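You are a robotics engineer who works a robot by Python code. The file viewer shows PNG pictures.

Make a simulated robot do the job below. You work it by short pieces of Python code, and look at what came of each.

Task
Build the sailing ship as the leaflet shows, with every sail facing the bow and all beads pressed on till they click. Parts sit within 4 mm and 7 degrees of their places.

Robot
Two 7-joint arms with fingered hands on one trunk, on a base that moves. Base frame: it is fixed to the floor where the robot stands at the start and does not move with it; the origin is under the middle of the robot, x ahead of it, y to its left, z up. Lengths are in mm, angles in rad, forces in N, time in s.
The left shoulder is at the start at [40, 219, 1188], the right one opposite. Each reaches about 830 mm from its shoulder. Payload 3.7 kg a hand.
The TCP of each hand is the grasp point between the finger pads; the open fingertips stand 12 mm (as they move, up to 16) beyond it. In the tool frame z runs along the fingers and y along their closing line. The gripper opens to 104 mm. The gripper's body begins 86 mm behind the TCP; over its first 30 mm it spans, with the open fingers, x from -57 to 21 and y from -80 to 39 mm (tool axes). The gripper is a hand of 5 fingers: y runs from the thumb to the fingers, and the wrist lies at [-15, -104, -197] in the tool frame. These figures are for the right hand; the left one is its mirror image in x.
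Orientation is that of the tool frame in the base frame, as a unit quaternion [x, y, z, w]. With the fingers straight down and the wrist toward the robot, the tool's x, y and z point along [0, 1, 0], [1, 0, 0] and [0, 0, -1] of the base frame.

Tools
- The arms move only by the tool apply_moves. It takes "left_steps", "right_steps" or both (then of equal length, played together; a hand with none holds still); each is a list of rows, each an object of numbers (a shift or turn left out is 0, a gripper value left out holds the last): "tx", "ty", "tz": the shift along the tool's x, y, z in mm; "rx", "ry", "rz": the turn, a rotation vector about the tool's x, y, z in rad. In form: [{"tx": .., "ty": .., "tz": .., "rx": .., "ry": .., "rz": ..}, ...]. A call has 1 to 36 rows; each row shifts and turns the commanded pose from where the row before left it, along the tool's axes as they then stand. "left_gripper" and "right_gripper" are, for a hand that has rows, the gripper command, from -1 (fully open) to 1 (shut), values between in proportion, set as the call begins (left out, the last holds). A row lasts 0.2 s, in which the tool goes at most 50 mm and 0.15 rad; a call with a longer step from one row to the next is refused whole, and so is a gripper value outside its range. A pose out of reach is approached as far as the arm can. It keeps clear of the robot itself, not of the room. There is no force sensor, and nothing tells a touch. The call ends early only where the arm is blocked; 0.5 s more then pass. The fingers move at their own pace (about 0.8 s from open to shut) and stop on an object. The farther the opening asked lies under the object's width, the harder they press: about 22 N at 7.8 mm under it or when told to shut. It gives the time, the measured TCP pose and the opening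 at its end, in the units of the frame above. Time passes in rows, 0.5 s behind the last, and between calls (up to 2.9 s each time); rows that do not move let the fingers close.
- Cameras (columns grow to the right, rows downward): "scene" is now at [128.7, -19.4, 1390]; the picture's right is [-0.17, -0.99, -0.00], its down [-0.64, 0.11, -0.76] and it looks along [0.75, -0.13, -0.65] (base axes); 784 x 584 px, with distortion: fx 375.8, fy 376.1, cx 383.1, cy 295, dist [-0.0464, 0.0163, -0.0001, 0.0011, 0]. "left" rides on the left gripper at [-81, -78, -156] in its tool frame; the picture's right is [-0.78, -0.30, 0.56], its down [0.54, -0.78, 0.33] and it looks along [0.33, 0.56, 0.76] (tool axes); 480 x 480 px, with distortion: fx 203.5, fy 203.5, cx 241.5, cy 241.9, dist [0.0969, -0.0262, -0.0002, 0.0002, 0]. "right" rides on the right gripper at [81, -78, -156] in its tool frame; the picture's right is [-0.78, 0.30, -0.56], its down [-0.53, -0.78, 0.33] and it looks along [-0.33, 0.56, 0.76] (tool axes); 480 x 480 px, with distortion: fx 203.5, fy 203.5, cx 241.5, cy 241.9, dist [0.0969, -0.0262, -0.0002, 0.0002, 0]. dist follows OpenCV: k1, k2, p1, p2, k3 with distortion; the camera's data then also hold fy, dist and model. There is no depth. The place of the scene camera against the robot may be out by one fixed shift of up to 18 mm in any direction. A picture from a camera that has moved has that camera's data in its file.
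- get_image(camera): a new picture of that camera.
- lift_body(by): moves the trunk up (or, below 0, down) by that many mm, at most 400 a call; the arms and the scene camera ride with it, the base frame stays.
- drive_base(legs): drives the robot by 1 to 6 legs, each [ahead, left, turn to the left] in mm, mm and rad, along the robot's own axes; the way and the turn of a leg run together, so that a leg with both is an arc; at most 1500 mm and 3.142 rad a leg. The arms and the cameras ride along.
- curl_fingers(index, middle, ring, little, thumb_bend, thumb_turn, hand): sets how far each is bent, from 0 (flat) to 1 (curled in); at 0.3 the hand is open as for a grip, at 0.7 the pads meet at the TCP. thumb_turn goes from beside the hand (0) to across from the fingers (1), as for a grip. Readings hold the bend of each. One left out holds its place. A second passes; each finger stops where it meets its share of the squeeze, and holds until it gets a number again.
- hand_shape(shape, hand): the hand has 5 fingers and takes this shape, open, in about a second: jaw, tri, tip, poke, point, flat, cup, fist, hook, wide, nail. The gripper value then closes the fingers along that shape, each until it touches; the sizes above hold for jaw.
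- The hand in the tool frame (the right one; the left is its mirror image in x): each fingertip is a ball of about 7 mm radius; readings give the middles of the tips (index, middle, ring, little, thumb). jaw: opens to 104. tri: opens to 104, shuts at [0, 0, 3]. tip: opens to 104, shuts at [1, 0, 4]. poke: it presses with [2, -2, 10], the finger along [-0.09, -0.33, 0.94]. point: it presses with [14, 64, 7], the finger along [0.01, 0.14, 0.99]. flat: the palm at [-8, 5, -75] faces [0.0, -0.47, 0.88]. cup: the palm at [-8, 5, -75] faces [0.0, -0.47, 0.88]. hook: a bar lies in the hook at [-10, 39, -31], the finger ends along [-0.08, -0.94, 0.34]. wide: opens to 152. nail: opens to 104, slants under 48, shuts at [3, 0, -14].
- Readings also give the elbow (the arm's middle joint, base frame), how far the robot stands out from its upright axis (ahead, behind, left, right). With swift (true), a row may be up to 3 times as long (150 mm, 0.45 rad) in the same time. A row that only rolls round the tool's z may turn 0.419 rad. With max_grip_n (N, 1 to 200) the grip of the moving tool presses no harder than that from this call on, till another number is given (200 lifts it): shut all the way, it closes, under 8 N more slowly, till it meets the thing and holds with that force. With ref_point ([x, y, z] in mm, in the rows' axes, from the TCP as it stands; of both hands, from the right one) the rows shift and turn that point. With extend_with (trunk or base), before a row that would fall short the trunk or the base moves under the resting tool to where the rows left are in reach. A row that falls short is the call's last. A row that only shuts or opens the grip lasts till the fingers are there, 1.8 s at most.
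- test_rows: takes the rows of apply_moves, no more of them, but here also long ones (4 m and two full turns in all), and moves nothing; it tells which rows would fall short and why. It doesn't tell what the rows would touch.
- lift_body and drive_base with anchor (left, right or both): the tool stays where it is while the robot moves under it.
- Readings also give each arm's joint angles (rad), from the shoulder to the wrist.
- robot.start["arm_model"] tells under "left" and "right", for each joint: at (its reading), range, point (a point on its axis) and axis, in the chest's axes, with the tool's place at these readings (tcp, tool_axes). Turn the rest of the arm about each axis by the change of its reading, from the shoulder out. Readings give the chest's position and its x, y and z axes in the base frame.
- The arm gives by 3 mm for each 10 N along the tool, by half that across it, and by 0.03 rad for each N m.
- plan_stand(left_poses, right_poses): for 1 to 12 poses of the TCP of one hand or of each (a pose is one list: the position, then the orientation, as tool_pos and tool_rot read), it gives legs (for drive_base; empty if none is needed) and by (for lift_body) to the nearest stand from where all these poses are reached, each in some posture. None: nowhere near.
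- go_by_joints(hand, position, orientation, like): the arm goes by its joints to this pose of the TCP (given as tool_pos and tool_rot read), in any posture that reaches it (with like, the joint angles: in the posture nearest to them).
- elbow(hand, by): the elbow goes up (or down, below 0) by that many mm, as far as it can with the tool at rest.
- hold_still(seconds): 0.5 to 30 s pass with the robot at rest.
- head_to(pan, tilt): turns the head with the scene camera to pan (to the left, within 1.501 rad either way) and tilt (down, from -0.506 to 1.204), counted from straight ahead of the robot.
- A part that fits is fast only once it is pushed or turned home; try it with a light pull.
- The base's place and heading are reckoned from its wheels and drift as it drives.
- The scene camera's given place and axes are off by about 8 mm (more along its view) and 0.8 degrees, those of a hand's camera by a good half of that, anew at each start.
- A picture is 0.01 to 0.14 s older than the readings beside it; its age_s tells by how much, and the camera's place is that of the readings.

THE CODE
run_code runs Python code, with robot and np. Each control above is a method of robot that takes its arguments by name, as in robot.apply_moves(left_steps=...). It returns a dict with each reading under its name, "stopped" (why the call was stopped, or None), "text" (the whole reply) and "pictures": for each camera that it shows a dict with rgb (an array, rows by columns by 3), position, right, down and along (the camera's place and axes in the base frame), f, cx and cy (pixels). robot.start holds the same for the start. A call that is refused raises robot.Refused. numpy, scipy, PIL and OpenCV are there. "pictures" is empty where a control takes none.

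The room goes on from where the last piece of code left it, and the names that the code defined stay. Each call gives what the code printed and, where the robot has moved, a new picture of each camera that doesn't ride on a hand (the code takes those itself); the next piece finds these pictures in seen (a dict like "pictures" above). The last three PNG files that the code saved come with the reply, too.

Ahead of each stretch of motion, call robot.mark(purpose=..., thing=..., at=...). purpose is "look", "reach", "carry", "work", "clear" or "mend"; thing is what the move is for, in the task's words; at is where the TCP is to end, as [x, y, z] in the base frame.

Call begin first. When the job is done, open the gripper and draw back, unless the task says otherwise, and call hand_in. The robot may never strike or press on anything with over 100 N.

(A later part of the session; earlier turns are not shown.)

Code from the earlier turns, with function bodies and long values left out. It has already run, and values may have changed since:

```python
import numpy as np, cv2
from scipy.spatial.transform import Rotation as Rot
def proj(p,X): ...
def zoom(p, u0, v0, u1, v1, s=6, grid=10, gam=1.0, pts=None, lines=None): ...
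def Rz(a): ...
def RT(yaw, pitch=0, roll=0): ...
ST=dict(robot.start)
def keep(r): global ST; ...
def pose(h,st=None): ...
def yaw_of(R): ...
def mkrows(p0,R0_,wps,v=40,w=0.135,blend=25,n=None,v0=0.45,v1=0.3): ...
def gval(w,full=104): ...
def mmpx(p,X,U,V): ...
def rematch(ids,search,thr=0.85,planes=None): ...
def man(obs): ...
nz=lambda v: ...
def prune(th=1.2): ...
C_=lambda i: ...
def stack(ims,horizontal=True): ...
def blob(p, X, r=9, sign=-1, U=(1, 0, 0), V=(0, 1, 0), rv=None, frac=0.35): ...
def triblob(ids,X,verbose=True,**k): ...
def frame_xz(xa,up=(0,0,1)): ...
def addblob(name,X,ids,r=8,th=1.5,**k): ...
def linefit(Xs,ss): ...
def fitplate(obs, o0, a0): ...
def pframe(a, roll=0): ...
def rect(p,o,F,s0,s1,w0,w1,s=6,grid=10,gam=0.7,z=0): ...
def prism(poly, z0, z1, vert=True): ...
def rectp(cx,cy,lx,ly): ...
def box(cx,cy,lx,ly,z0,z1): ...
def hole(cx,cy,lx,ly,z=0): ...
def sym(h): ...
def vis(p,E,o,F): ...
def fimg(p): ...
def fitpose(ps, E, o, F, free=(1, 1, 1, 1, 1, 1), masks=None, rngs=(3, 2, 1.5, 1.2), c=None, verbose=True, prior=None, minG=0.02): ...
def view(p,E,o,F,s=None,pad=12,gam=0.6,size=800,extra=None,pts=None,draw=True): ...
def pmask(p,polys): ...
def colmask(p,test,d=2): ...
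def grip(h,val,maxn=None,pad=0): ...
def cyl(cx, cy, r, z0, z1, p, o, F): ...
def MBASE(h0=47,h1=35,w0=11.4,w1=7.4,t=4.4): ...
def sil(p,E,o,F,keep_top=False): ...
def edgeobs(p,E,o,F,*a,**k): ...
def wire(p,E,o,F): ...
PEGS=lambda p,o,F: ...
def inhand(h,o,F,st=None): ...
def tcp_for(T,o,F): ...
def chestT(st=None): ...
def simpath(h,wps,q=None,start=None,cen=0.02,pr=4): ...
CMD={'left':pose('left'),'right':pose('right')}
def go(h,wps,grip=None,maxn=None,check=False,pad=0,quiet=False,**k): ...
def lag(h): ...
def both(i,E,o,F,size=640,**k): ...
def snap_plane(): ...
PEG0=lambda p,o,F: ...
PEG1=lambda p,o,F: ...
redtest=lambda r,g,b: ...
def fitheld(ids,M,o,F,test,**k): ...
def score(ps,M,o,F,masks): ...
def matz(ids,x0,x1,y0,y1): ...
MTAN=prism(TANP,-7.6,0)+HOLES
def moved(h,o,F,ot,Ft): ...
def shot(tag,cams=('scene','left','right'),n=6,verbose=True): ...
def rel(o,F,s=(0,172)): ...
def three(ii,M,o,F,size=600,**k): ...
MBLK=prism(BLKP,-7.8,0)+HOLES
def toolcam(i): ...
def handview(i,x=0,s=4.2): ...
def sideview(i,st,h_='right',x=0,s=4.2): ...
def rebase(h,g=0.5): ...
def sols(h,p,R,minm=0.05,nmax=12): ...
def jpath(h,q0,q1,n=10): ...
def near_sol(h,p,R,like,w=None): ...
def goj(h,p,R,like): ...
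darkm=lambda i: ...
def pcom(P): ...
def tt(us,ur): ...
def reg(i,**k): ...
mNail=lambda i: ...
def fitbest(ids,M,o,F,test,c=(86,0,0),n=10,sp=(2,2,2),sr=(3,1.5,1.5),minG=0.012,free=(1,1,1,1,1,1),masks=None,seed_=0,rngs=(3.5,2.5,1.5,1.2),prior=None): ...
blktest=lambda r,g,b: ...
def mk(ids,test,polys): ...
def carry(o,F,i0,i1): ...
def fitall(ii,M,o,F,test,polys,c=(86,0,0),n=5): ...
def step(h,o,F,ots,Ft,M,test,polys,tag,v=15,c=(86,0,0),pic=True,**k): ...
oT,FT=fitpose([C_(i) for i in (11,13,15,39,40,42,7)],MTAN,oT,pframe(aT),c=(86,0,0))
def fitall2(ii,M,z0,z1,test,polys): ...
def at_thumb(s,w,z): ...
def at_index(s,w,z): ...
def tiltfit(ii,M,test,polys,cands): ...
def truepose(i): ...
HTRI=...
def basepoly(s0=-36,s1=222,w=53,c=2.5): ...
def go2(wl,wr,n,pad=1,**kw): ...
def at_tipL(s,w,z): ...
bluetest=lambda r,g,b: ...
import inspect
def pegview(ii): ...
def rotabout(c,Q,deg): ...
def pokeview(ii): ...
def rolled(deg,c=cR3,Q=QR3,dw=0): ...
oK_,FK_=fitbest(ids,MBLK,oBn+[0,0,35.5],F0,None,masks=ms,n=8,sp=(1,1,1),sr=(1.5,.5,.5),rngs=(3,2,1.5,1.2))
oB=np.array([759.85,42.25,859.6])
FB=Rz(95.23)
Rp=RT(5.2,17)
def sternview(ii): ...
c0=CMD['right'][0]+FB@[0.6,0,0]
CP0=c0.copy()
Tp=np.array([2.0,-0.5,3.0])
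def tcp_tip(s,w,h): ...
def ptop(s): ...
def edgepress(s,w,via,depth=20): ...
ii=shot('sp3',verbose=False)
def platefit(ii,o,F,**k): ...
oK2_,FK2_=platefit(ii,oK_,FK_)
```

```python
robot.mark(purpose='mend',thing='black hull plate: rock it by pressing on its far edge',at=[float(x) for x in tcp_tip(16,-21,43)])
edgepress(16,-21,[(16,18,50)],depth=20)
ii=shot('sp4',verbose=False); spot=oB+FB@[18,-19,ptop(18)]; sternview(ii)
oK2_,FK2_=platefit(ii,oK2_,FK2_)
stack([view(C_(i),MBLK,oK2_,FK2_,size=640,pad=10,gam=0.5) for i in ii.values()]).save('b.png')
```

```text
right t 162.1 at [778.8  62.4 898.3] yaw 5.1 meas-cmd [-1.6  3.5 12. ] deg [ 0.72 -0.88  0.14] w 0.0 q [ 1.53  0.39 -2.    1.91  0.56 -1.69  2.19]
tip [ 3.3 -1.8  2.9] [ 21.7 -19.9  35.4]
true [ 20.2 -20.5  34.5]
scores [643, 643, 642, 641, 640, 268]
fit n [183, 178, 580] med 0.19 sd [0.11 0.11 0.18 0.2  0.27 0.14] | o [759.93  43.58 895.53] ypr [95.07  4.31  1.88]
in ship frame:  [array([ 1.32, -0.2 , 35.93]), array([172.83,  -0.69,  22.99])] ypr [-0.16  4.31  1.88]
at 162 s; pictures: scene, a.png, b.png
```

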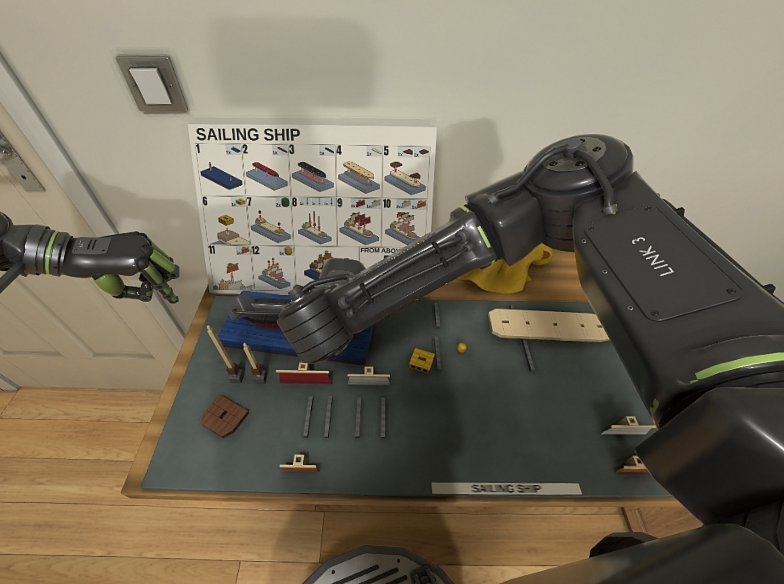

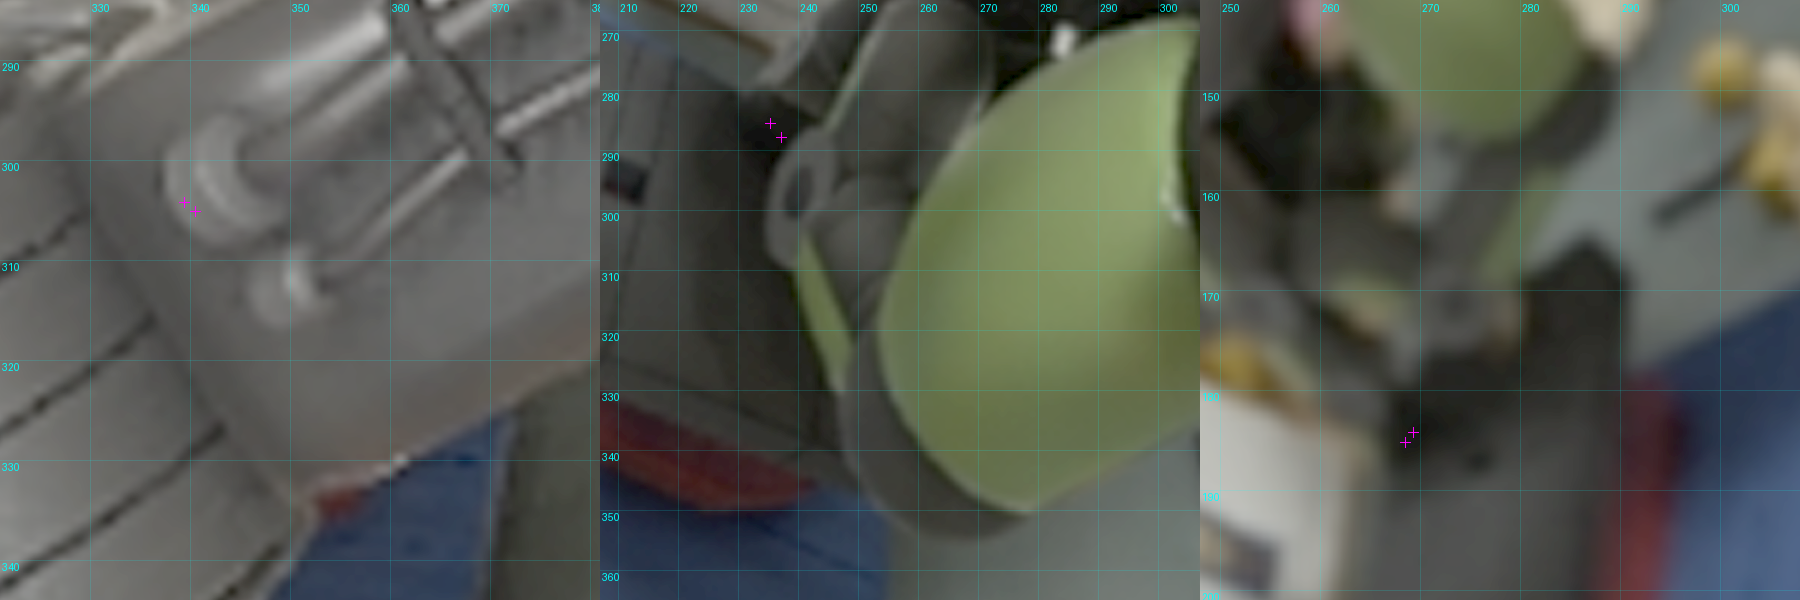

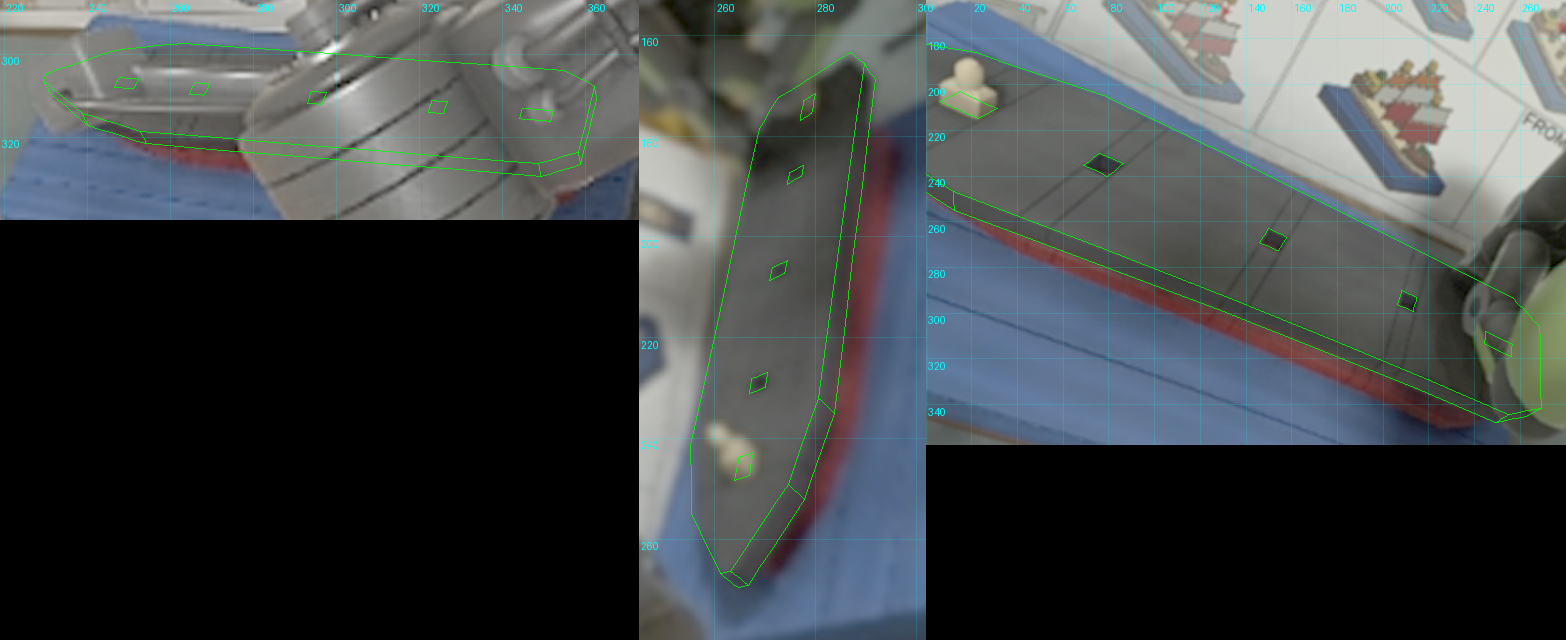

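```python
oB=oB+FB@[0.6,0,0]; oS=oB.copy()
Rw=RT(5.2,0)
c=CMD['right'][0]
hov=oB+FB@[3,0,78]
robot.mark(purpose='mend',thing='black hull plate: set fingertips on both edges of its stern',at=[float(x) for x in oB+FB@[3,0,47]])
go('right',[(c+[0,0,34],Rp),(hov,Rw)],v=25,blend=10,check=True)
keep(robot.hand_shape(shape='tri',hand='right'))
go('right',[(oB+FB@[3,0,66],Rw),(oB+FB@[3,0,54],Rw)],grip=gval(20),maxn=200,n=5,pad=1,blend=1)
ii=shot('rk0',verbose=False)
def tipsship(h,i=None):
    p_,R_=pose(h) if i is None else truepose(i)
    return np.round([FB.T@(p_+R_@np.array(t)-oB) for t in ST[h+'_fingertips']],1)
print(ST['right_fingertips']); print(tipsship('right',ii['right']))
def tipview(ii,h,centre,cams=(('scene',30,10),('right',50,6),('left',30,10)),name='a.png',gam=0.55):
    p_,R_=truepose(ii[h]); pts=[p_+R_@np.array(t) for t in ST[h+'_fingertips']]
    out=[]
    for cam,r_,s_ in cams:
        p=C_(ii[cam]); uv=np.ravel(proj(p,centre))
        out.append(zoom(p,int(uv[0])-r_,int(uv[1])-r_,int(uv[0])+r_,int(uv[1])+r_,s=s_,gam=gam,pts=pts))
    stack(out).save(name)
tipview(ii,'right',oB+FB@[0,0,45],cams=(('right',55,8),('left',30,14)))
oK2_,FK2_=platefit(ii,oK2_,FK2_)
```

```text
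right t 163.8 at [756.4  44.8 936.2] yaw 5.5 meas-cmd [-3.1 -1.  -1.4] deg [ 0.01 -0.16  0.31] w 0.0 q [ 1.64  0.51 -1.84  1.97  0.93 -1.59  2.  ]
right t 166.4 at [758.4  44.8 913.1] yaw 5.4 meas-cmd [-1.1 -1.  -0.5] deg [ 0.01 -0.16  0.23] w 19.7 q [ 1.58  0.51 -1.86  1.95  0.87 -1.57  2.02]
[[8.6, 15.1, 4.4], [-9.5, 16.1, 3.9], [-25.4, -6.9, -55.0], [-38.2, -7.6, -62.2], [-0.3, -17.0, 2.9]]
[[  9.6 -15.6  49.5]
 [ -8.5 -16.7  50. ]
 [-24.5   6.4 108.9]
 [-37.3   7.1 116.1]
 [  0.6  16.4  50.9]]
scores [740, 735, 733, 731, 731, 729]
fit n [271, 191, 575] med 0.18 sd [0.05 0.1  0.12 0.17 0.36 0.09] | o [760.41  43.25 895.07] ypr [95.27  4.14  0.74]
in ship frame:  [array([ 0.35, -0.65, 35.47]), array([171.9 ,  -0.53,  23.05])] ypr [0.04 4.14 0.74]
at 166 s; pictures: scene, a.png
```

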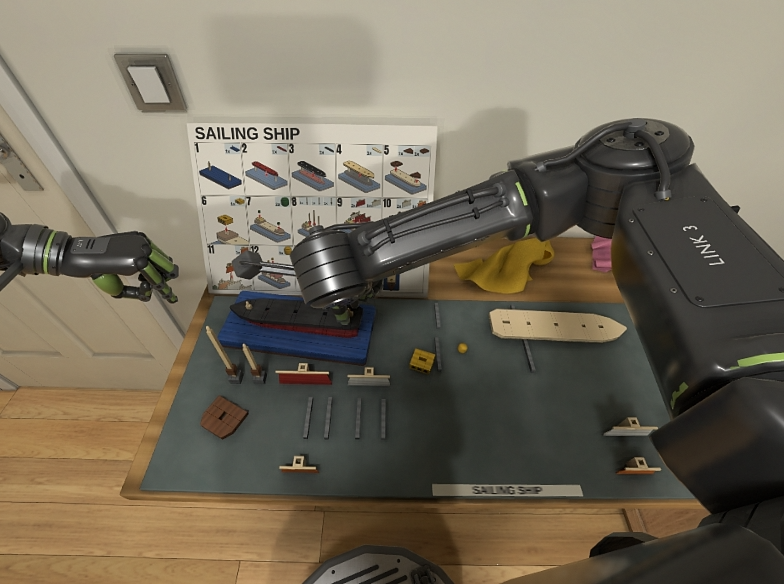

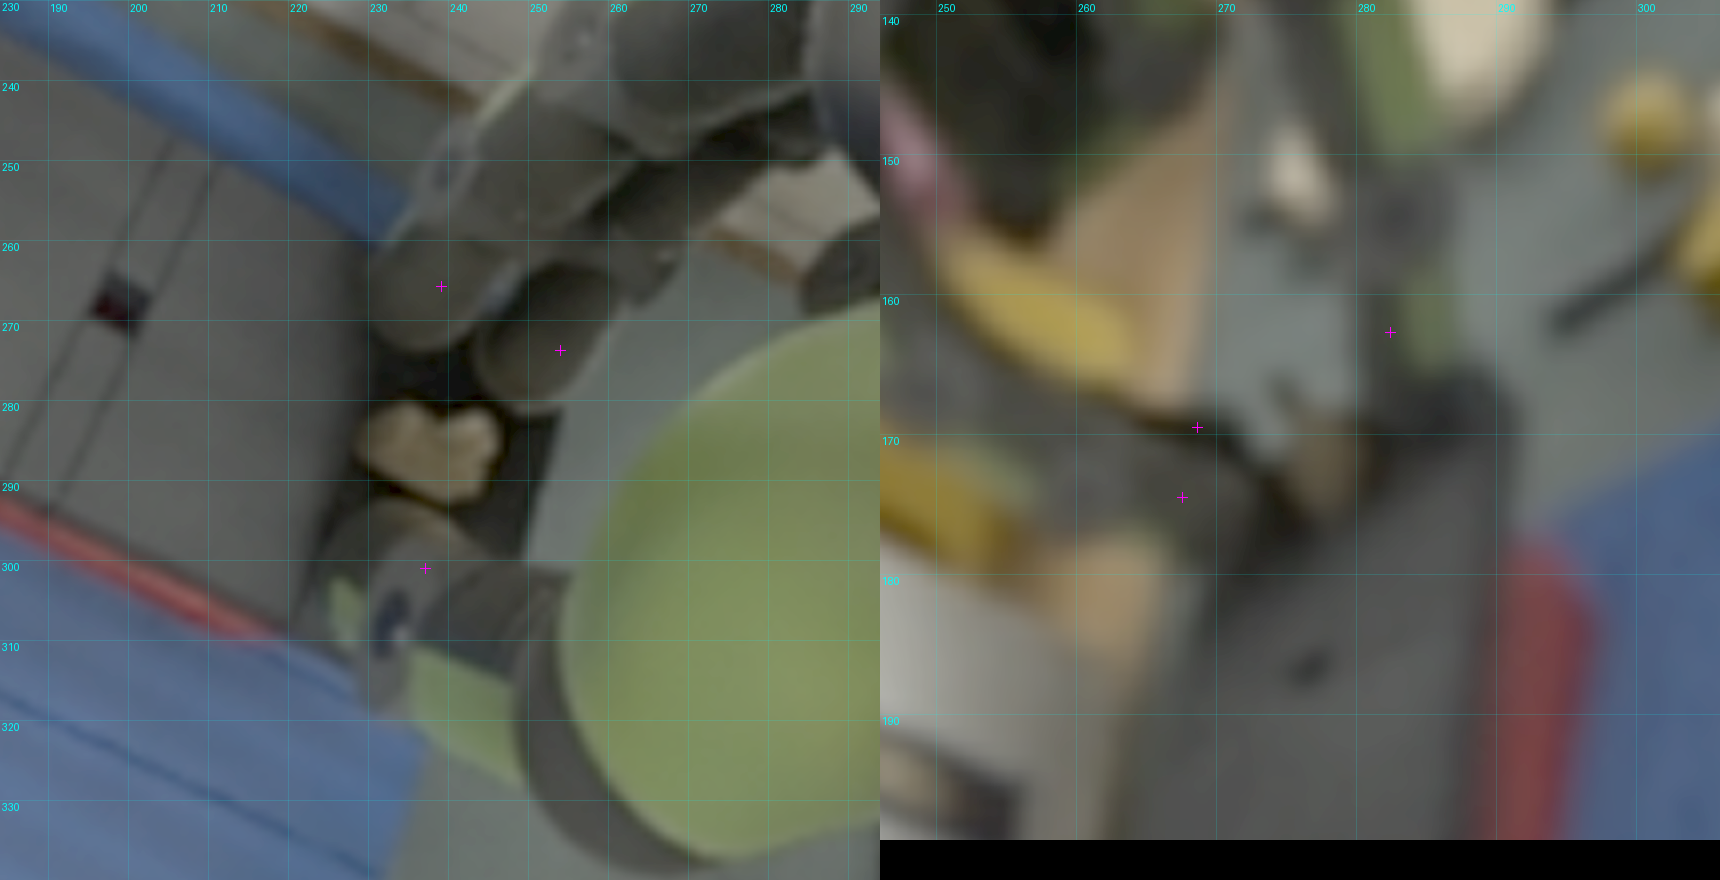

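```python
cW=CMD['right'][0]+FB@[0,-0.5,-23]
pvW=cW+[0,0,-6]
def rocked(deg,c=None):
    c=cW if c is None else c
    pv=c+[0,0,-6]; D=Rot.from_rotvec(FB[:,0]*np.radians(deg)).as_matrix(); return pv+D@(c-pv),D@Rw
robot.mark(purpose='mend',thing='black hull plate: press and rock its stern down',at=[float(x) for x in oB+FB@[3,0,30]])
go('right',[(cW,Rw)],n=7,v0=1,v1=0.7,blend=1,check=True); print(tipsship('right'))
for a,n_ in ((-9,2),(9,3)):
    go('right',[rocked(a)],n=n_,v0=1,v1=1,blend=1,check=True); print(tipsship('right')[[0,1,4]])
    ii=shot('rk1',verbose=False); oK2_,FK2_=platefit(ii,oK2_,FK2_)
tipview(ii,'right',oB+FB@[0,0,45],cams=(('right',55,8),('left',30,14),('scene',25,12)))
```

```text
right t 168.3 at [758.3  49.6 906.7] yaw 5.6 meas-cmd [-1.7  3.7 16.1] deg [ 0.74 -0.21  0.39] w 19.3 q [ 1.56  0.5  -1.86  1.92  0.85 -1.55  2.01]
[[ 14.3 -10.   44.8]
 [ -1.9 -11.6  46.3]
 [-18.6   8.5 108.6]
 [-29.9   9.4 114.4]
 [  5.5  16.1  44.6]]
right t 169.2 at [752.1  49.4 908.3] yaw 5.5 meas-cmd [-7.   3.6 17.8] deg [ 0.86 -0.06  0.4 ] w 22.3 q [ 1.55  0.45 -1.93  1.98  0.7  -1.65  2.14]
[[ 17.5  -9.7  47.1]
 [ -1.8 -10.7  47. ]
 [  4.   20.3  47. ]]
scores [730, 729, 728, 726, 726, 723]
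fit n [196, 181, 581] med 0.17 sd [0.09 0.12 0.14 0.19 0.27 0.13] | o [760.41  43.62 895.58] ypr [95.27  4.21 -2.17]
in ship frame:  [array([ 0.72, -0.68, 35.98]), array([172.25,  -0.56,  23.36])] ypr [ 0.04  4.21 -2.17]
right t 170.3 at [765.2  51.1 908. ] yaw 5.1 meas-cmd [ 4.2  5.1 17.5] deg [ 0.86 -1.25 -0.22] w 15.6 q [ 1.55  0.54 -1.8   1.84  0.98 -1.47  1.89]
[[ 15.6 -17.8  44.7]
 [ -0.6 -18.2  46.2]
 [ 11.7  19.   46.8]]
scores [740, 680, 676, 675, 670, 642]
fit n [285, 184, 537] med 0.18 sd [0.04 0.09 0.11 0.16 0.36 0.09] | o [760.52  43.51 894.64] ypr [95.25  4.02  2.38]
in ship frame:  [array([ 0.6 , -0.78, 35.04]), array([172.17,  -0.73,  22.98])] ypr [0.02 4.02 2.38]
at 170 s; pictures: scene
```

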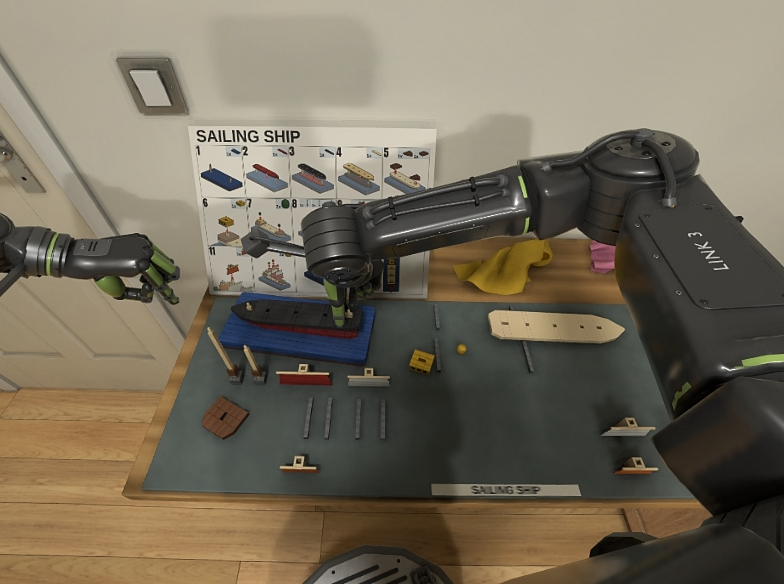

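```python
def rk(deg):
    c,Q=rocked(deg); return c+[3.0*deg/9,0,0],Q
def rockrun(seq,n=3):
    rows=[]; cur=CMD['right']
    for a in seq:
        w=rk(a); rows+=mkrows(*cur,[w],n=n,v0=1,v1=1,blend=1); cur=w
    r=keep(robot.apply_moves(right_steps=rows))
    if r['stopped']: print('STOPPED',r['stopped']); CMD['right']=pose('right')
    else: CMD['right']=cur
    lag('right'); print(tipsship('right')[[0,1,4]])
rockrun([-9,9,-9,9])
ii=shot('rk2',verbose=False); oK2_,FK2_=platefit(ii,oK2_,FK2_)
tipview(ii,'right',oB+FB@[0,0,45],cams=(('right',55,6),('left',30,10),('scene',25,12)))
```

```text
right t 173.2 at [765.1  47.4 894.4] yaw 5.5 meas-cmd [1.1 1.4 3.9] deg [ 0.13 -0.39  0.24] w 21.4 q [ 1.56  0.53 -1.83  1.84  1.   -1.45  1.89]
[[ 13.3 -22.   28.8]
 [ -4.5 -24.9  26.4]
 [  5.6  15.8  34.5]]
scores [476, 474, 467, 307, 303, 299]
fit n [169, 127, 431] med 0.16 sd [0.03 0.14 0.15 0.19 0.41 0.08] | o [759.08  42.95 893.17] ypr [94.77  4.35  4.89]
in ship frame:  [array([ 0.17,  0.7 , 33.57]), array([171.67,  -0.69,  20.51])] ypr [-0.46  4.35  4.89]
at 173 s; pictures: scene, a.png
```

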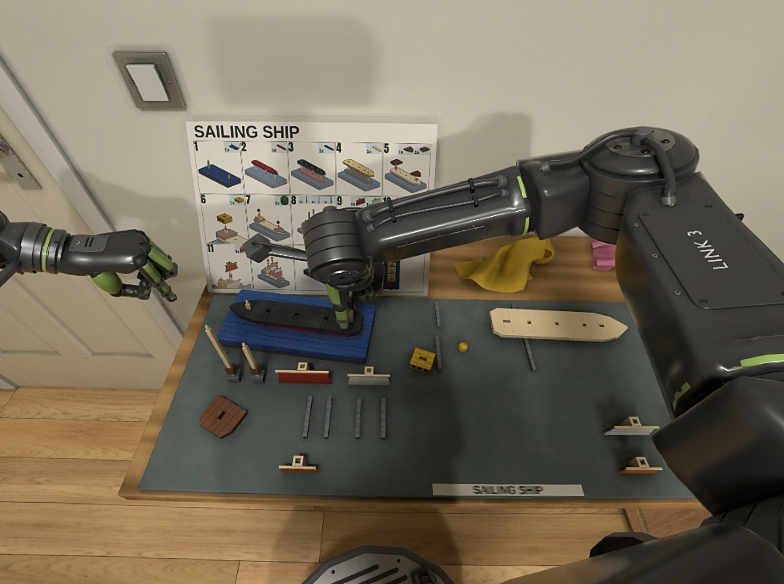

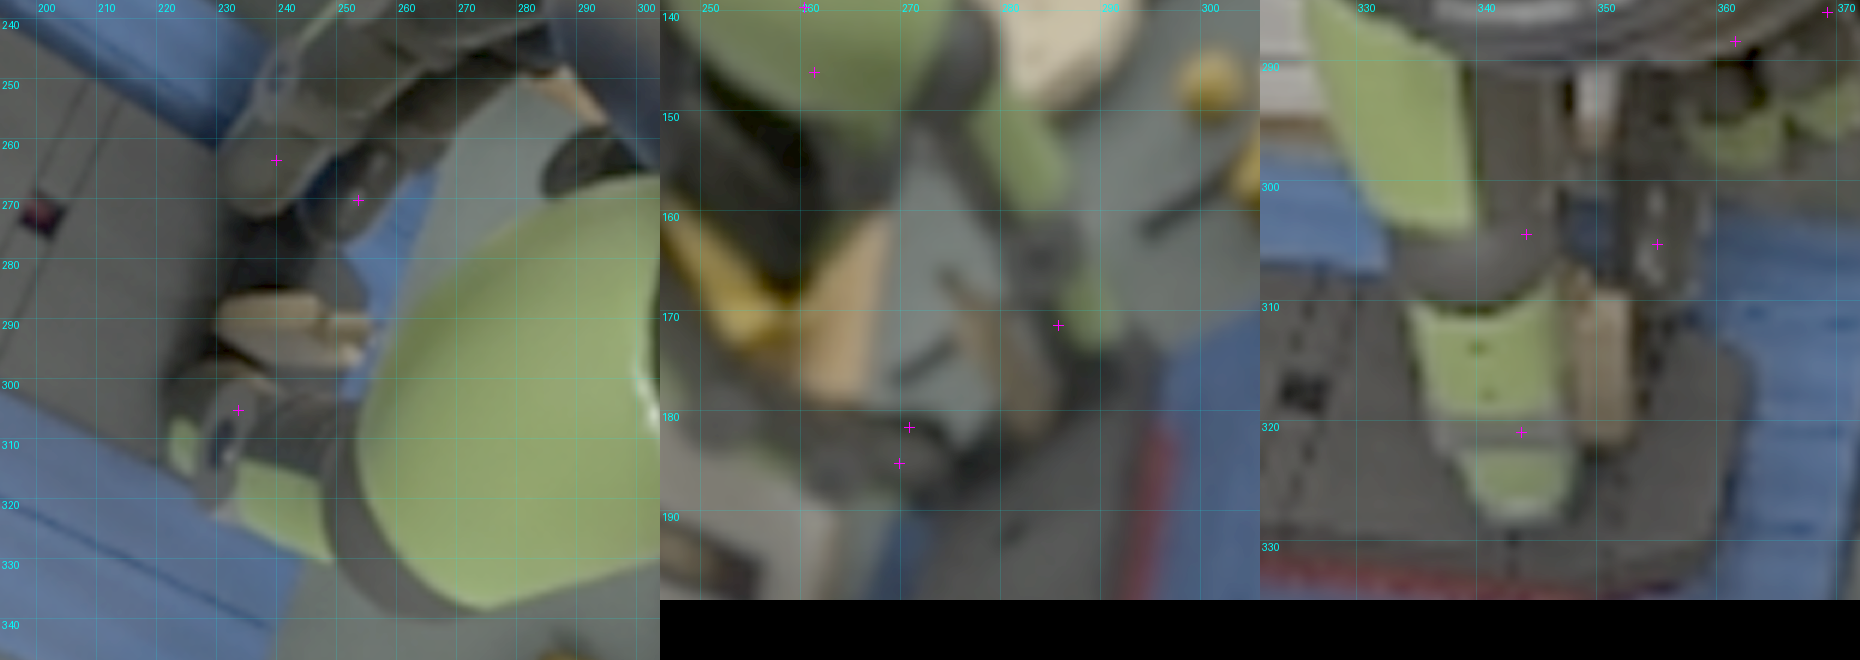

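```python
ids=list(ii.values()); ps=[C_(i) for i in ids]; ms=mk(ids,blktest,{}); rs=[]
for z0 in (16,18,20,22,24):
    for z1 in (16,18,20,22):
        F0=FB@Rot.from_rotvec([0,np.arctan((z0-z1)/172),0]).as_matrix()@Rot.from_rotvec([0.03,0,0]).as_matrix(); rs.append((score(ps,MBLK,oS+FB@[0.5,-0.7,z0],F0,ms)[0],z0,z1,F0))
t,z0,z1,F0=max(rs,key=lambda r:r[0]); print(t,z0,z1)
oK2_,FK2_=platefit(ii,oS+FB@[0.5,-0.7,z0],F0)
stack([view(C_(i),MBLK,oK2_,FK2_,size=640,pad=10,gam=0.5) for i in ii.values()]).save('b.png')
```

```text
411.2703039756128 20 20
scores [808, 808, 807, 805, 557, 505]
fit n [277, 189, 587] med 0.17 sd [0.03 0.11 0.11 0.16 0.28 0.05] | o [760.9   42.19 877.04] ypr [95.3  -0.4   6.48]
in ship frame:  [array([-0.76, -1.04, 17.44]), array([171.24,  -0.83,  18.65])] ypr [ 0.07 -0.4   6.48]
at 173 s; pictures: b.png
```

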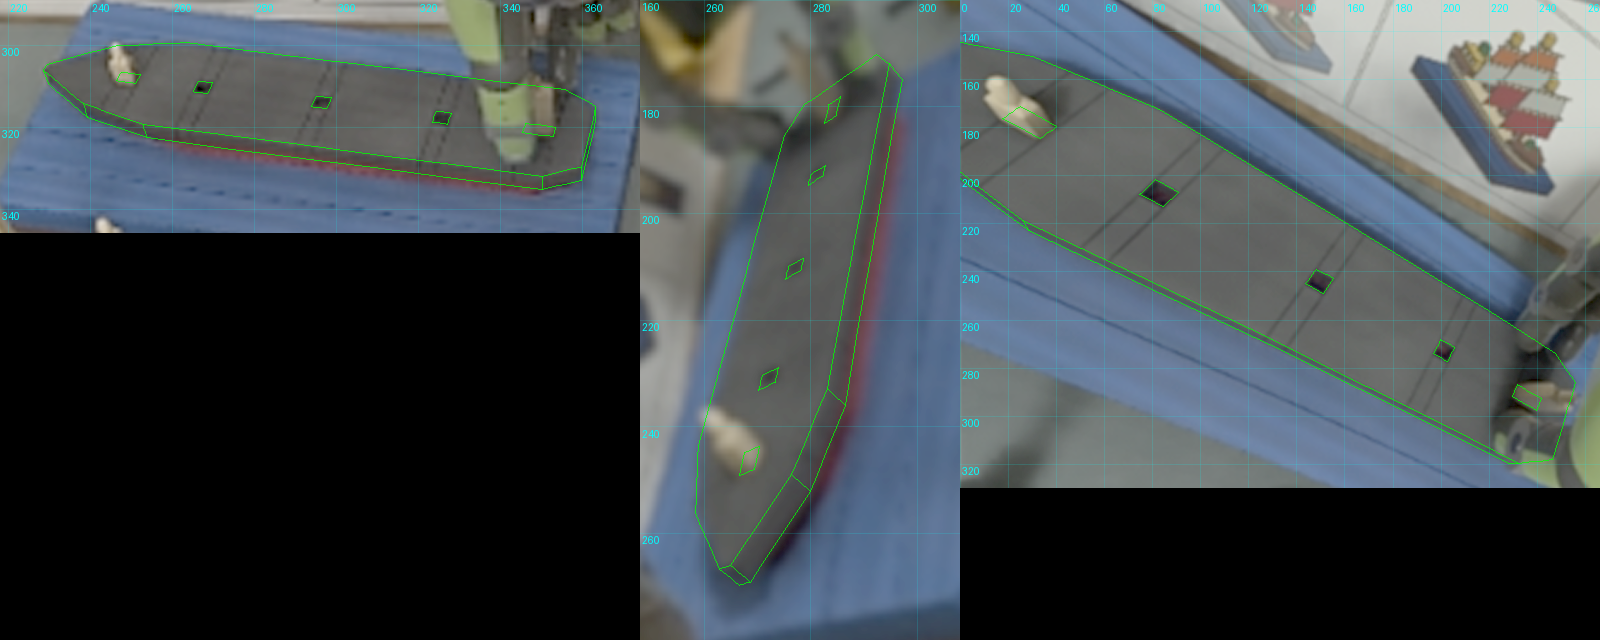

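```python
cF=oB+FB@[3,-1.5,28.0]+[0.8,0.8,0.5]
robot.mark(purpose='work',thing='black hull plate: seat it flat',at=[float(x) for x in cF])
go('right',[(cF,Rw)],n=3,blend=1); print(tipsship('right')[[0,1,4]])
robot.mark(purpose='clear',thing='black hull plate',at=[float(x) for x in cF+[15,-25,70]])
go('right',[(cF+[0,0,45],Rw),(cF+[15,-25,70],RT(15,0))],v=30,blend=15)
ii=shot('blkseated',verbose=True)
oK2_,FK2_=platefit(ii,oS+FB@[-0.5,-0.8,16],FB)
stack([view(C_(i),MBLK,oK2_,FK2_,size=640,pad=10,gam=0.5) for i in ii.values()]).save('b.png')
```

```text
right t 174.3 at [760.3  46.9 889.6] yaw 5.4 meas-cmd [-1.5  0.1  1.5] deg [ 0.33 -0.15  0.23] w 20.6 q [ 1.53  0.49 -1.9   1.91  0.81 -1.52  2.04]
[[ 13.3 -18.   26.6]
 [ -5.  -17.6  25.9]
 [  4.5  18.   27. ]]
right t 175.7 at [775.4  21.1 958.2] yaw 15.1 meas-cmd [-1.4 -0.7  0.1] deg [0.   0.   0.11] w 20.6 q [ 1.69  0.67 -1.84  2.05  0.91 -1.46  1.79]
reg 181 scene n 135 med 0.08 [-0.1  0.1 -0.2  0.1 -0.4  1. ]
reg 182 left n 82 med 0.18 [-1.   1.4 -0.6  0.1  2.8  0. ]
reg 183 right n 85 med 0.10 [ 0.3 -1.3  0.1 -0.8  0.4  0. ]
scores [760, 759, 759, 759, 759, 756]
fit n [291, 193, 510] med 0.17 sd [0.05 0.12 0.12 0.18 0.38 0.08] | o [759.94  42.5  875.51] ypr [9.521e+01 2.000e-02 7.800e-01]
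in ship frame:  [array([-0.36, -0.11, 15.91]), array([171.64,  -0.18,  15.85])] ypr [-0.02  0.02  0.78]
at 176 s; pictures: scene, b.png
```

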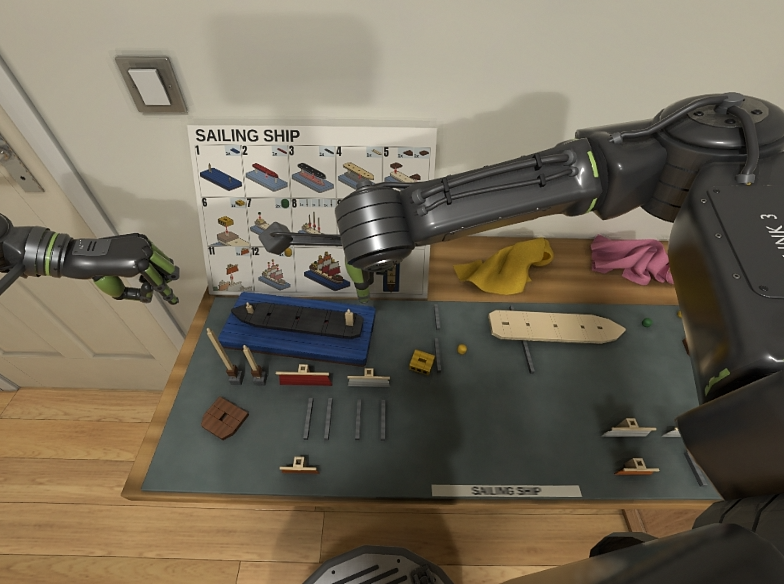

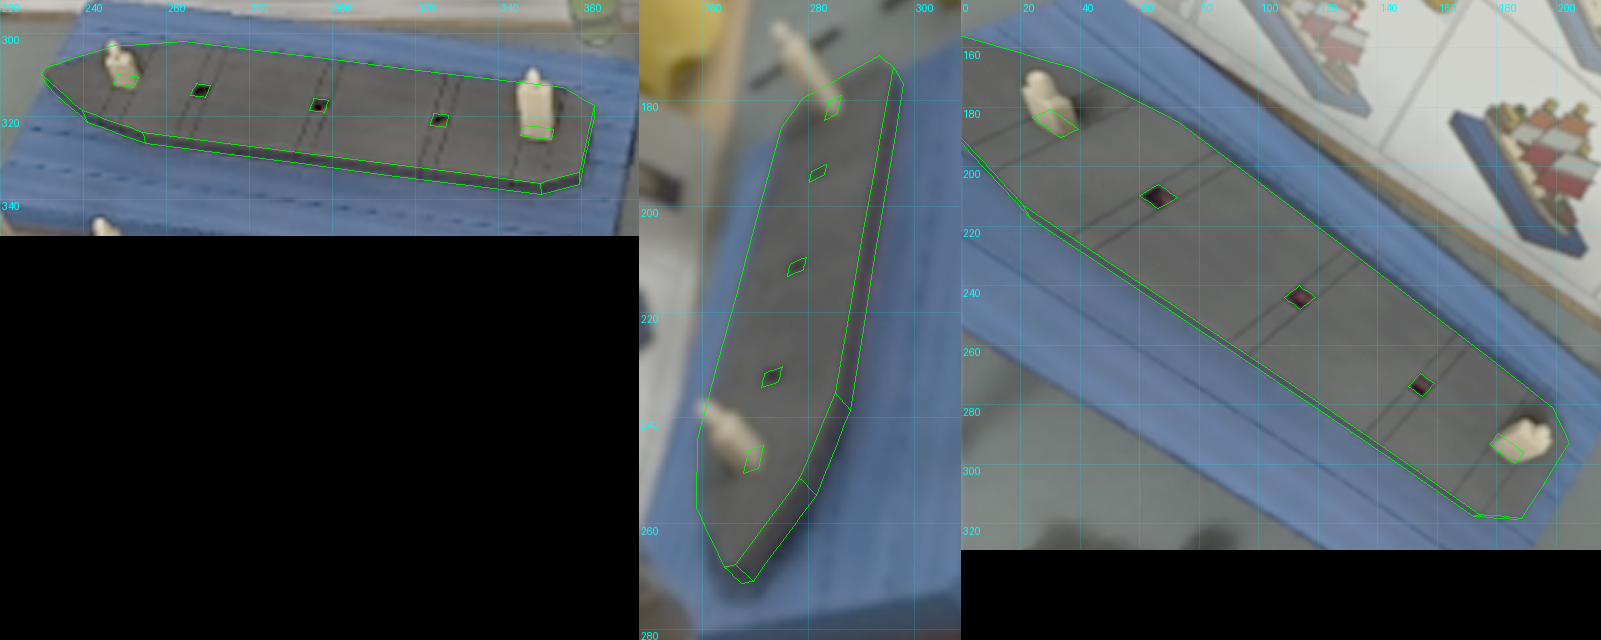

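```python
ids=list(ii.values()); ps=[C_(i) for i in ids]
def PEGSh(z0):
    return lambda p,o,F: sil(p,box(0,0,11.6,4.5,z0,46),o,F)+sil(p,box(172,0,7.6,4.5,z0,34),o,F)
M_=PEGSh(17.5)
print(len(M_(ps[0],oB,FB)))
o_,F_=fitpose(ps,M_,oB,FB,free=(1,1,0,0,0,1),rngs=(2,1.5,1.2),c=(86,0,30))
print(o_-oB); rel(o_,F_)
out=[]
for p in ps:
    for s_ in (0,172):
        uv=np.ravel(proj(p,oB+FB@[s_,0,32])); out.append(zoom(p,int(uv[0])-20,int(uv[1])-20,int(uv[0])+20,int(uv[1])+20,s=14,gam=0.7,lines=wire(p,M_,o_,F_)))
stack([stack(out[0::2]),stack(out[1::2])],horizontal=False).save('a.png')
print(oT,Rot.from_matrix(FT).as_euler('ZYX',degrees=True))
view(ps[0],MTAN,oT,FT,size=1200,pad=10,gam=0.8).save('b.png')
```

```text
12
fit n [27, 24, 42] med 0.30 sd [0.15 0.17 0.19] | o [759.83  42.45 859.6 ] ypr [95.24  0.    0.  ]
[ 0.03822027 -0.39930359  0.        ]
in ship frame:  [array([-0.4, -0. ,  0. ]), array([1.716e+02, 3.000e-02, 0.000e+00])] ypr [0.01 0.   0.  ]
[ 841.77460953 -215.5595909   853.61594452] [-77.94440102   2.37148432   0.25214334]
at 176 s; pictures: a.png, b.png
```

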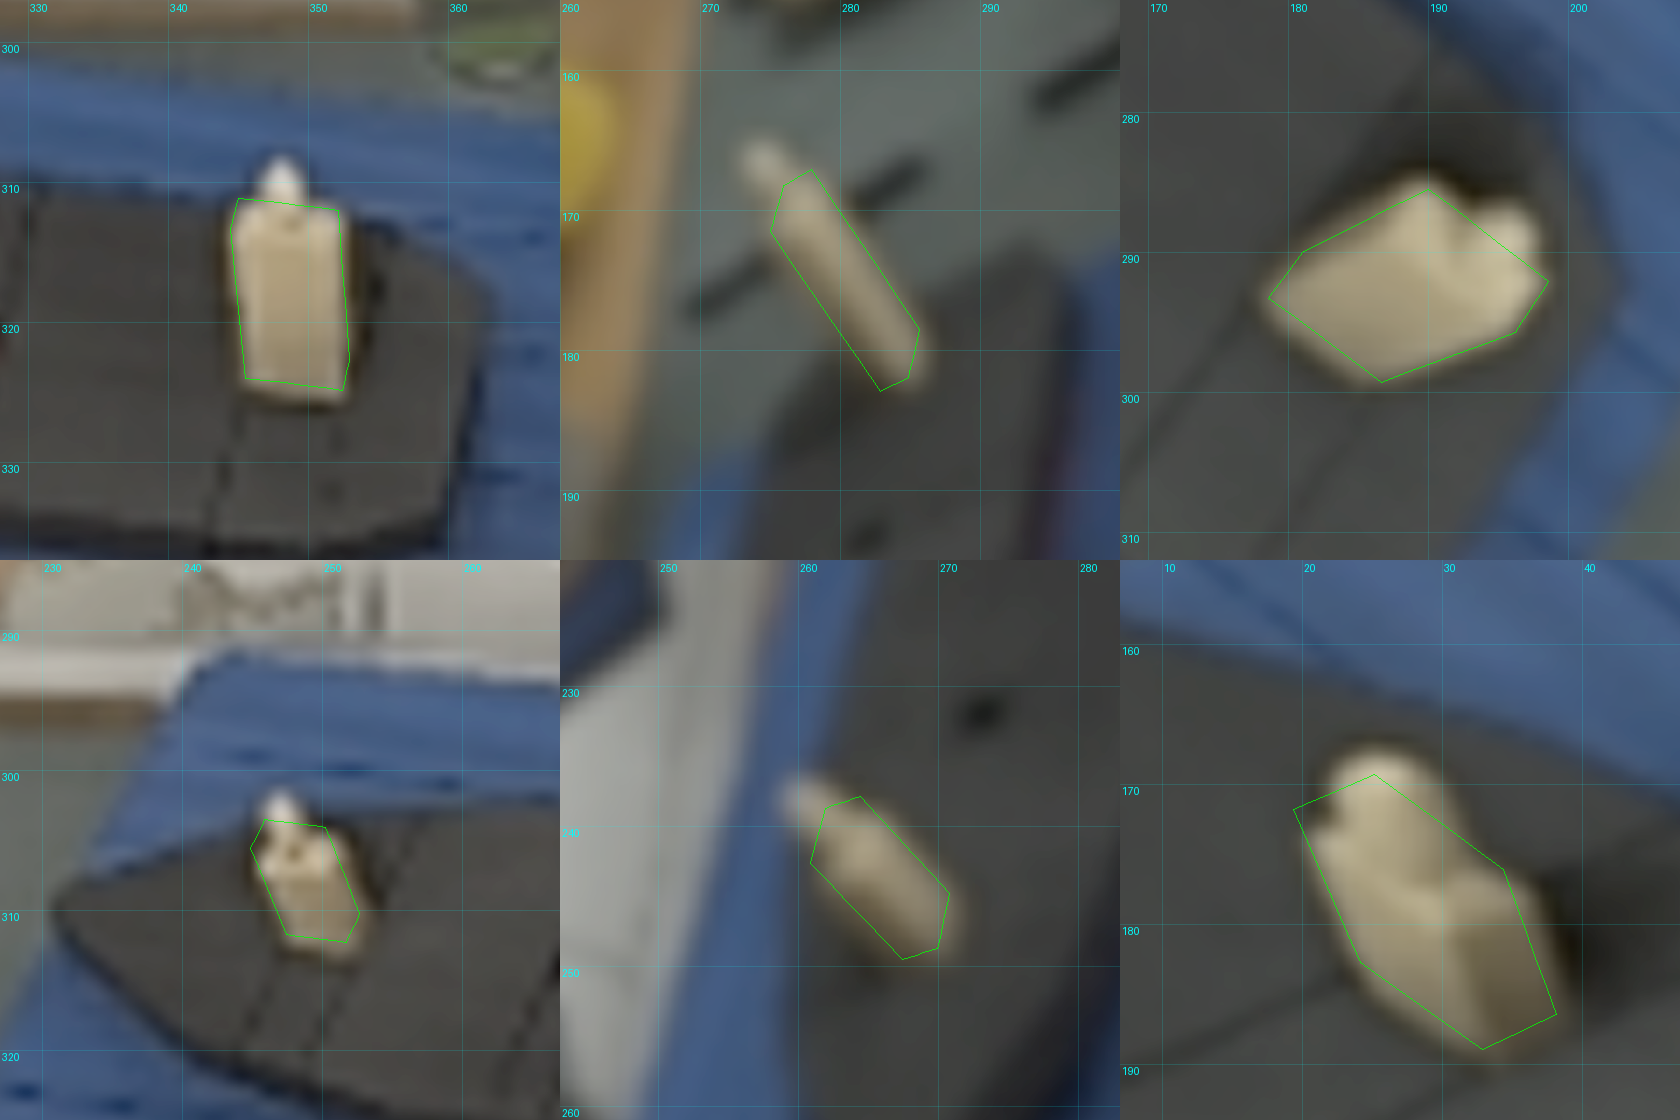

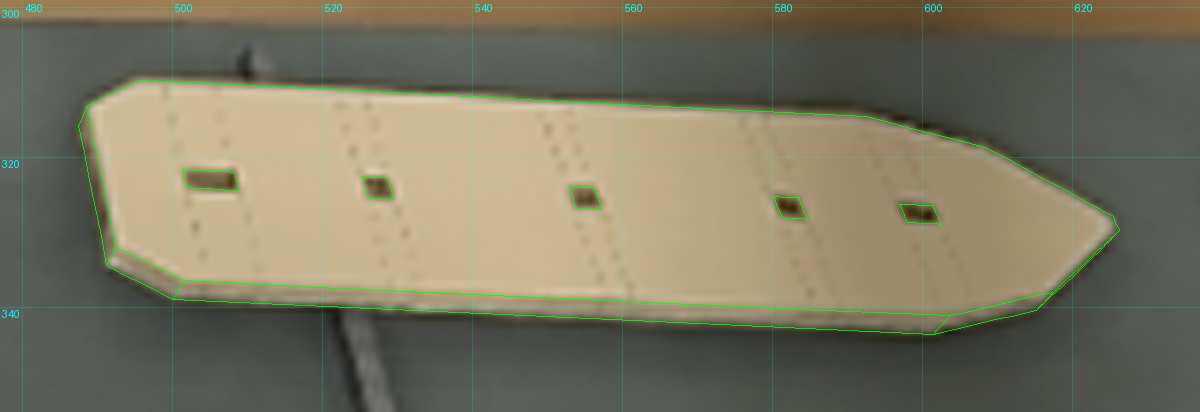

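```python
oB=np.array([759.88,42.47,859.6]); FB=Rz(95.23); oS=oB.copy()
def Rfor(F):  # hand frame with tool x along the part's s, fingers straight into its top
    return np.c_[F[:,0],-F[:,1],-F[:,2]]
RgT=Rfor(FT@Rot.from_rotvec([-np.radians(0.25),0,0]).as_matrix()); print(yaw_of(RgT))
pgT=oT+FT@[88,0,0]; pgT[2]=851.2; print(pgT)
wps=[(np.array([815,-70,965.]),RT(55,0)),(np.array([855,-210,950.]),RT(130,0)),(pgT+[0,0,55],RT(185,0)),(pgT+[0,0,24],RgT)]
rows=mkrows(*CMD['right'],wps,v=40,w=0.145,blend=30); print(len(rows))
print(robot.test_rows(right_steps=rows)['text'])
simpath('right',wps)
```

```text
-167.9444897086744
[ 860.13861616 -301.54507924  851.2       ]
24
every row is in reach
right fingertips at the last pose, as now bent (base frame): [[844.0, -314.0, 870.0], [839.0, -297.0, 871.0], [861.0, -278.0, 930.0], [859.0, -267.0, 938.0], [876.0, -298.0, 872.0]]
[775.  21. 958.] 15 [ 1.68  0.67 -1.85  2.04  0.91 -1.45  1.79] err 0.0 elbow [ 761. -294. 1221.]
[787.  -5. 960.] 27 [ 1.7   0.84 -1.87  2.1   0.88 -1.28  1.54] err 0.0 elbow [ 755. -346. 1221.]
[798. -31. 962.] 38 [ 1.72  0.99 -1.88  2.12  0.92 -1.09  1.25] err 0.0 elbow [ 741. -394. 1219.]
[810. -58. 964.] 50 [ 1.74  1.13 -1.9   2.1   1.05 -0.91  0.88] err 0.0 elbow [ 723. -434. 1217.]
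[818. -81. 964.] 61 [ 1.75  1.22 -1.91  2.04  1.28 -0.79  0.45] err 0.0 elbow [ 708. -459. 1213.]
[ 824. -103.  961.] 73 [ 1.73  1.28 -1.89  1.96  1.57 -0.76 -0.02] err 0.0 elbow [ 697. -474. 1209.]
[ 831. -124.  959.] 84 [ 1.69  1.31 -1.85  1.87  1.84 -0.81 -0.47] err 0.0 elbow [ 692. -482. 1204.]
[ 837. -146.  957.] 96 [ 1.65  1.32 -1.8   1.76  2.04 -0.93 -0.85] err 0.0 elbow [ 691. -483. 1201.]
[ 843. -167.  955.] 107 [ 1.61  1.3  -1.77  1.64  2.16 -1.08 -1.15] err 0.0 elbow [ 694. -479. 1198.]
[ 849. -189.  952.] 119 [ 1.59  1.27 -1.74  1.52  2.23 -1.25 -1.41] err 0.0 elbow [ 700. -471. 1196.]
[ 854. -210.  949.] 130 [ 1.57  1.24 -1.73  1.41  2.25 -1.41 -1.63] err 0.0 elbow [ 707. -461. 1193.]
[ 856. -229.  941.] 141 [ 1.54  1.2  -1.73  1.32  2.24 -1.55 -1.84] err 0.0 elbow [ 713. -452. 1190.]
[ 857. -248.  932.] 153 [ 1.53  1.17 -1.74  1.26  2.2  -1.66 -2.04] err 0.0 elbow [ 719. -443. 1188.]
[ 858. -267.  923.] 164 [ 1.52  1.14 -1.77  1.21  2.14 -1.74 -2.24] err 0.0 elbow [ 723. -436. 1186.]
[ 859. -287.  913.] 176 [ 1.53  1.12 -1.81  1.19  2.07 -1.8  -2.44] err 0.0 elbow [ 725. -431. 1186.]
[ 860. -301.  895.] -173 [ 1.52  1.11 -1.86  1.19  2.   -1.81 -2.65] err 0.0 elbow [ 727. -426. 1183.]
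[ 860. -302.  875.] -168 [ 1.48  1.09 -1.88  1.17  1.98 -1.78 -2.75] err 0.0 elbow [ 730. -421. 1177.]
at 176 s; pictures: scene
```

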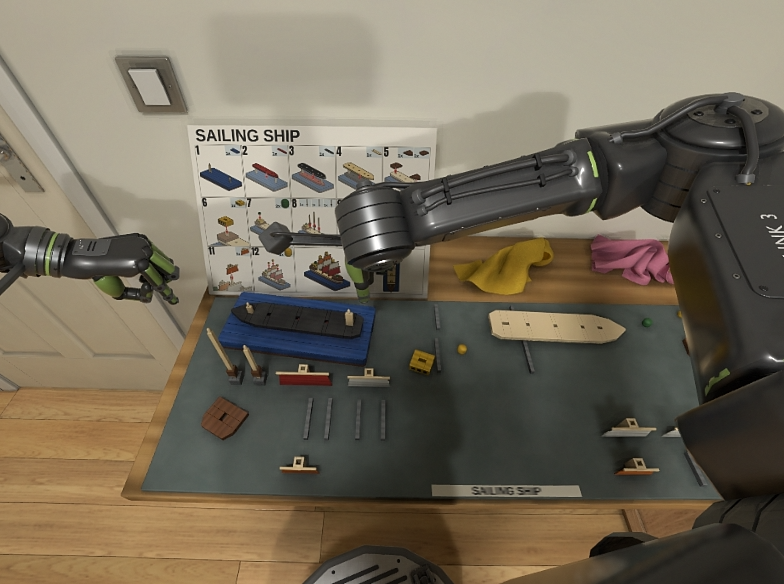

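```python
robot.mark(purpose='reach',thing='tan deck',at=[float(x) for x in pgT])
go('right',wps,grip=gval(76),v=40,w=0.145,blend=30)
ii=shot('tanhover',verbose=True)
def tantest(im):
    im=im.astype(float); return (im[...,0]>im[...,2]*1.12)&(im[...,0]>=im[...,1]*1.03)&(im.sum(-1)>150)
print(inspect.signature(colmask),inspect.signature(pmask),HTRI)
ids=[ii['scene'],ii['right']]
o_,F_=fitpose([C_(i) for i in ids+[181]],MTAN,oT,FT,rngs=(2.5,1.5,1.2),c=(86,0,0))
p_,R_=truepose(ii['right']); print('hand true-meas',p_-pose('right')[0])
print(np.round([F_.T@(p_+R_@np.array(t)-o_) for t in ST['right_fingertips']],1))
stack([view(C_(i),MTAN,o_,F_,size=900,pad=15,gam=0.8) for i in ids]).save('a.png')
```

```text
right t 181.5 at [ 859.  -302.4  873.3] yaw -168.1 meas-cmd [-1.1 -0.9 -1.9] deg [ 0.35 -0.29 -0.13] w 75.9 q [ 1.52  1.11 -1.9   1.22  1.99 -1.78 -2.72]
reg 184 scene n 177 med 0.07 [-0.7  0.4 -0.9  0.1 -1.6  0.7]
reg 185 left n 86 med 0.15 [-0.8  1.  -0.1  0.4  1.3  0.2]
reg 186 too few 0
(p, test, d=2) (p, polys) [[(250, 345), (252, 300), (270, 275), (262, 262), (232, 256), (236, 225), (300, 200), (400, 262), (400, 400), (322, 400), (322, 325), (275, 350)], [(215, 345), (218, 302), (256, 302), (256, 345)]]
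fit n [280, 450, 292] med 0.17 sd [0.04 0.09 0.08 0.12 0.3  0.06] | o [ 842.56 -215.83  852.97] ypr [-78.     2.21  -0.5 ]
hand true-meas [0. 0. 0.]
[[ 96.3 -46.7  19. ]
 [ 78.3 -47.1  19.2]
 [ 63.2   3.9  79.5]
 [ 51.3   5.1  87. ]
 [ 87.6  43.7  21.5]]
at 182 s; pictures: scene, a.png
```

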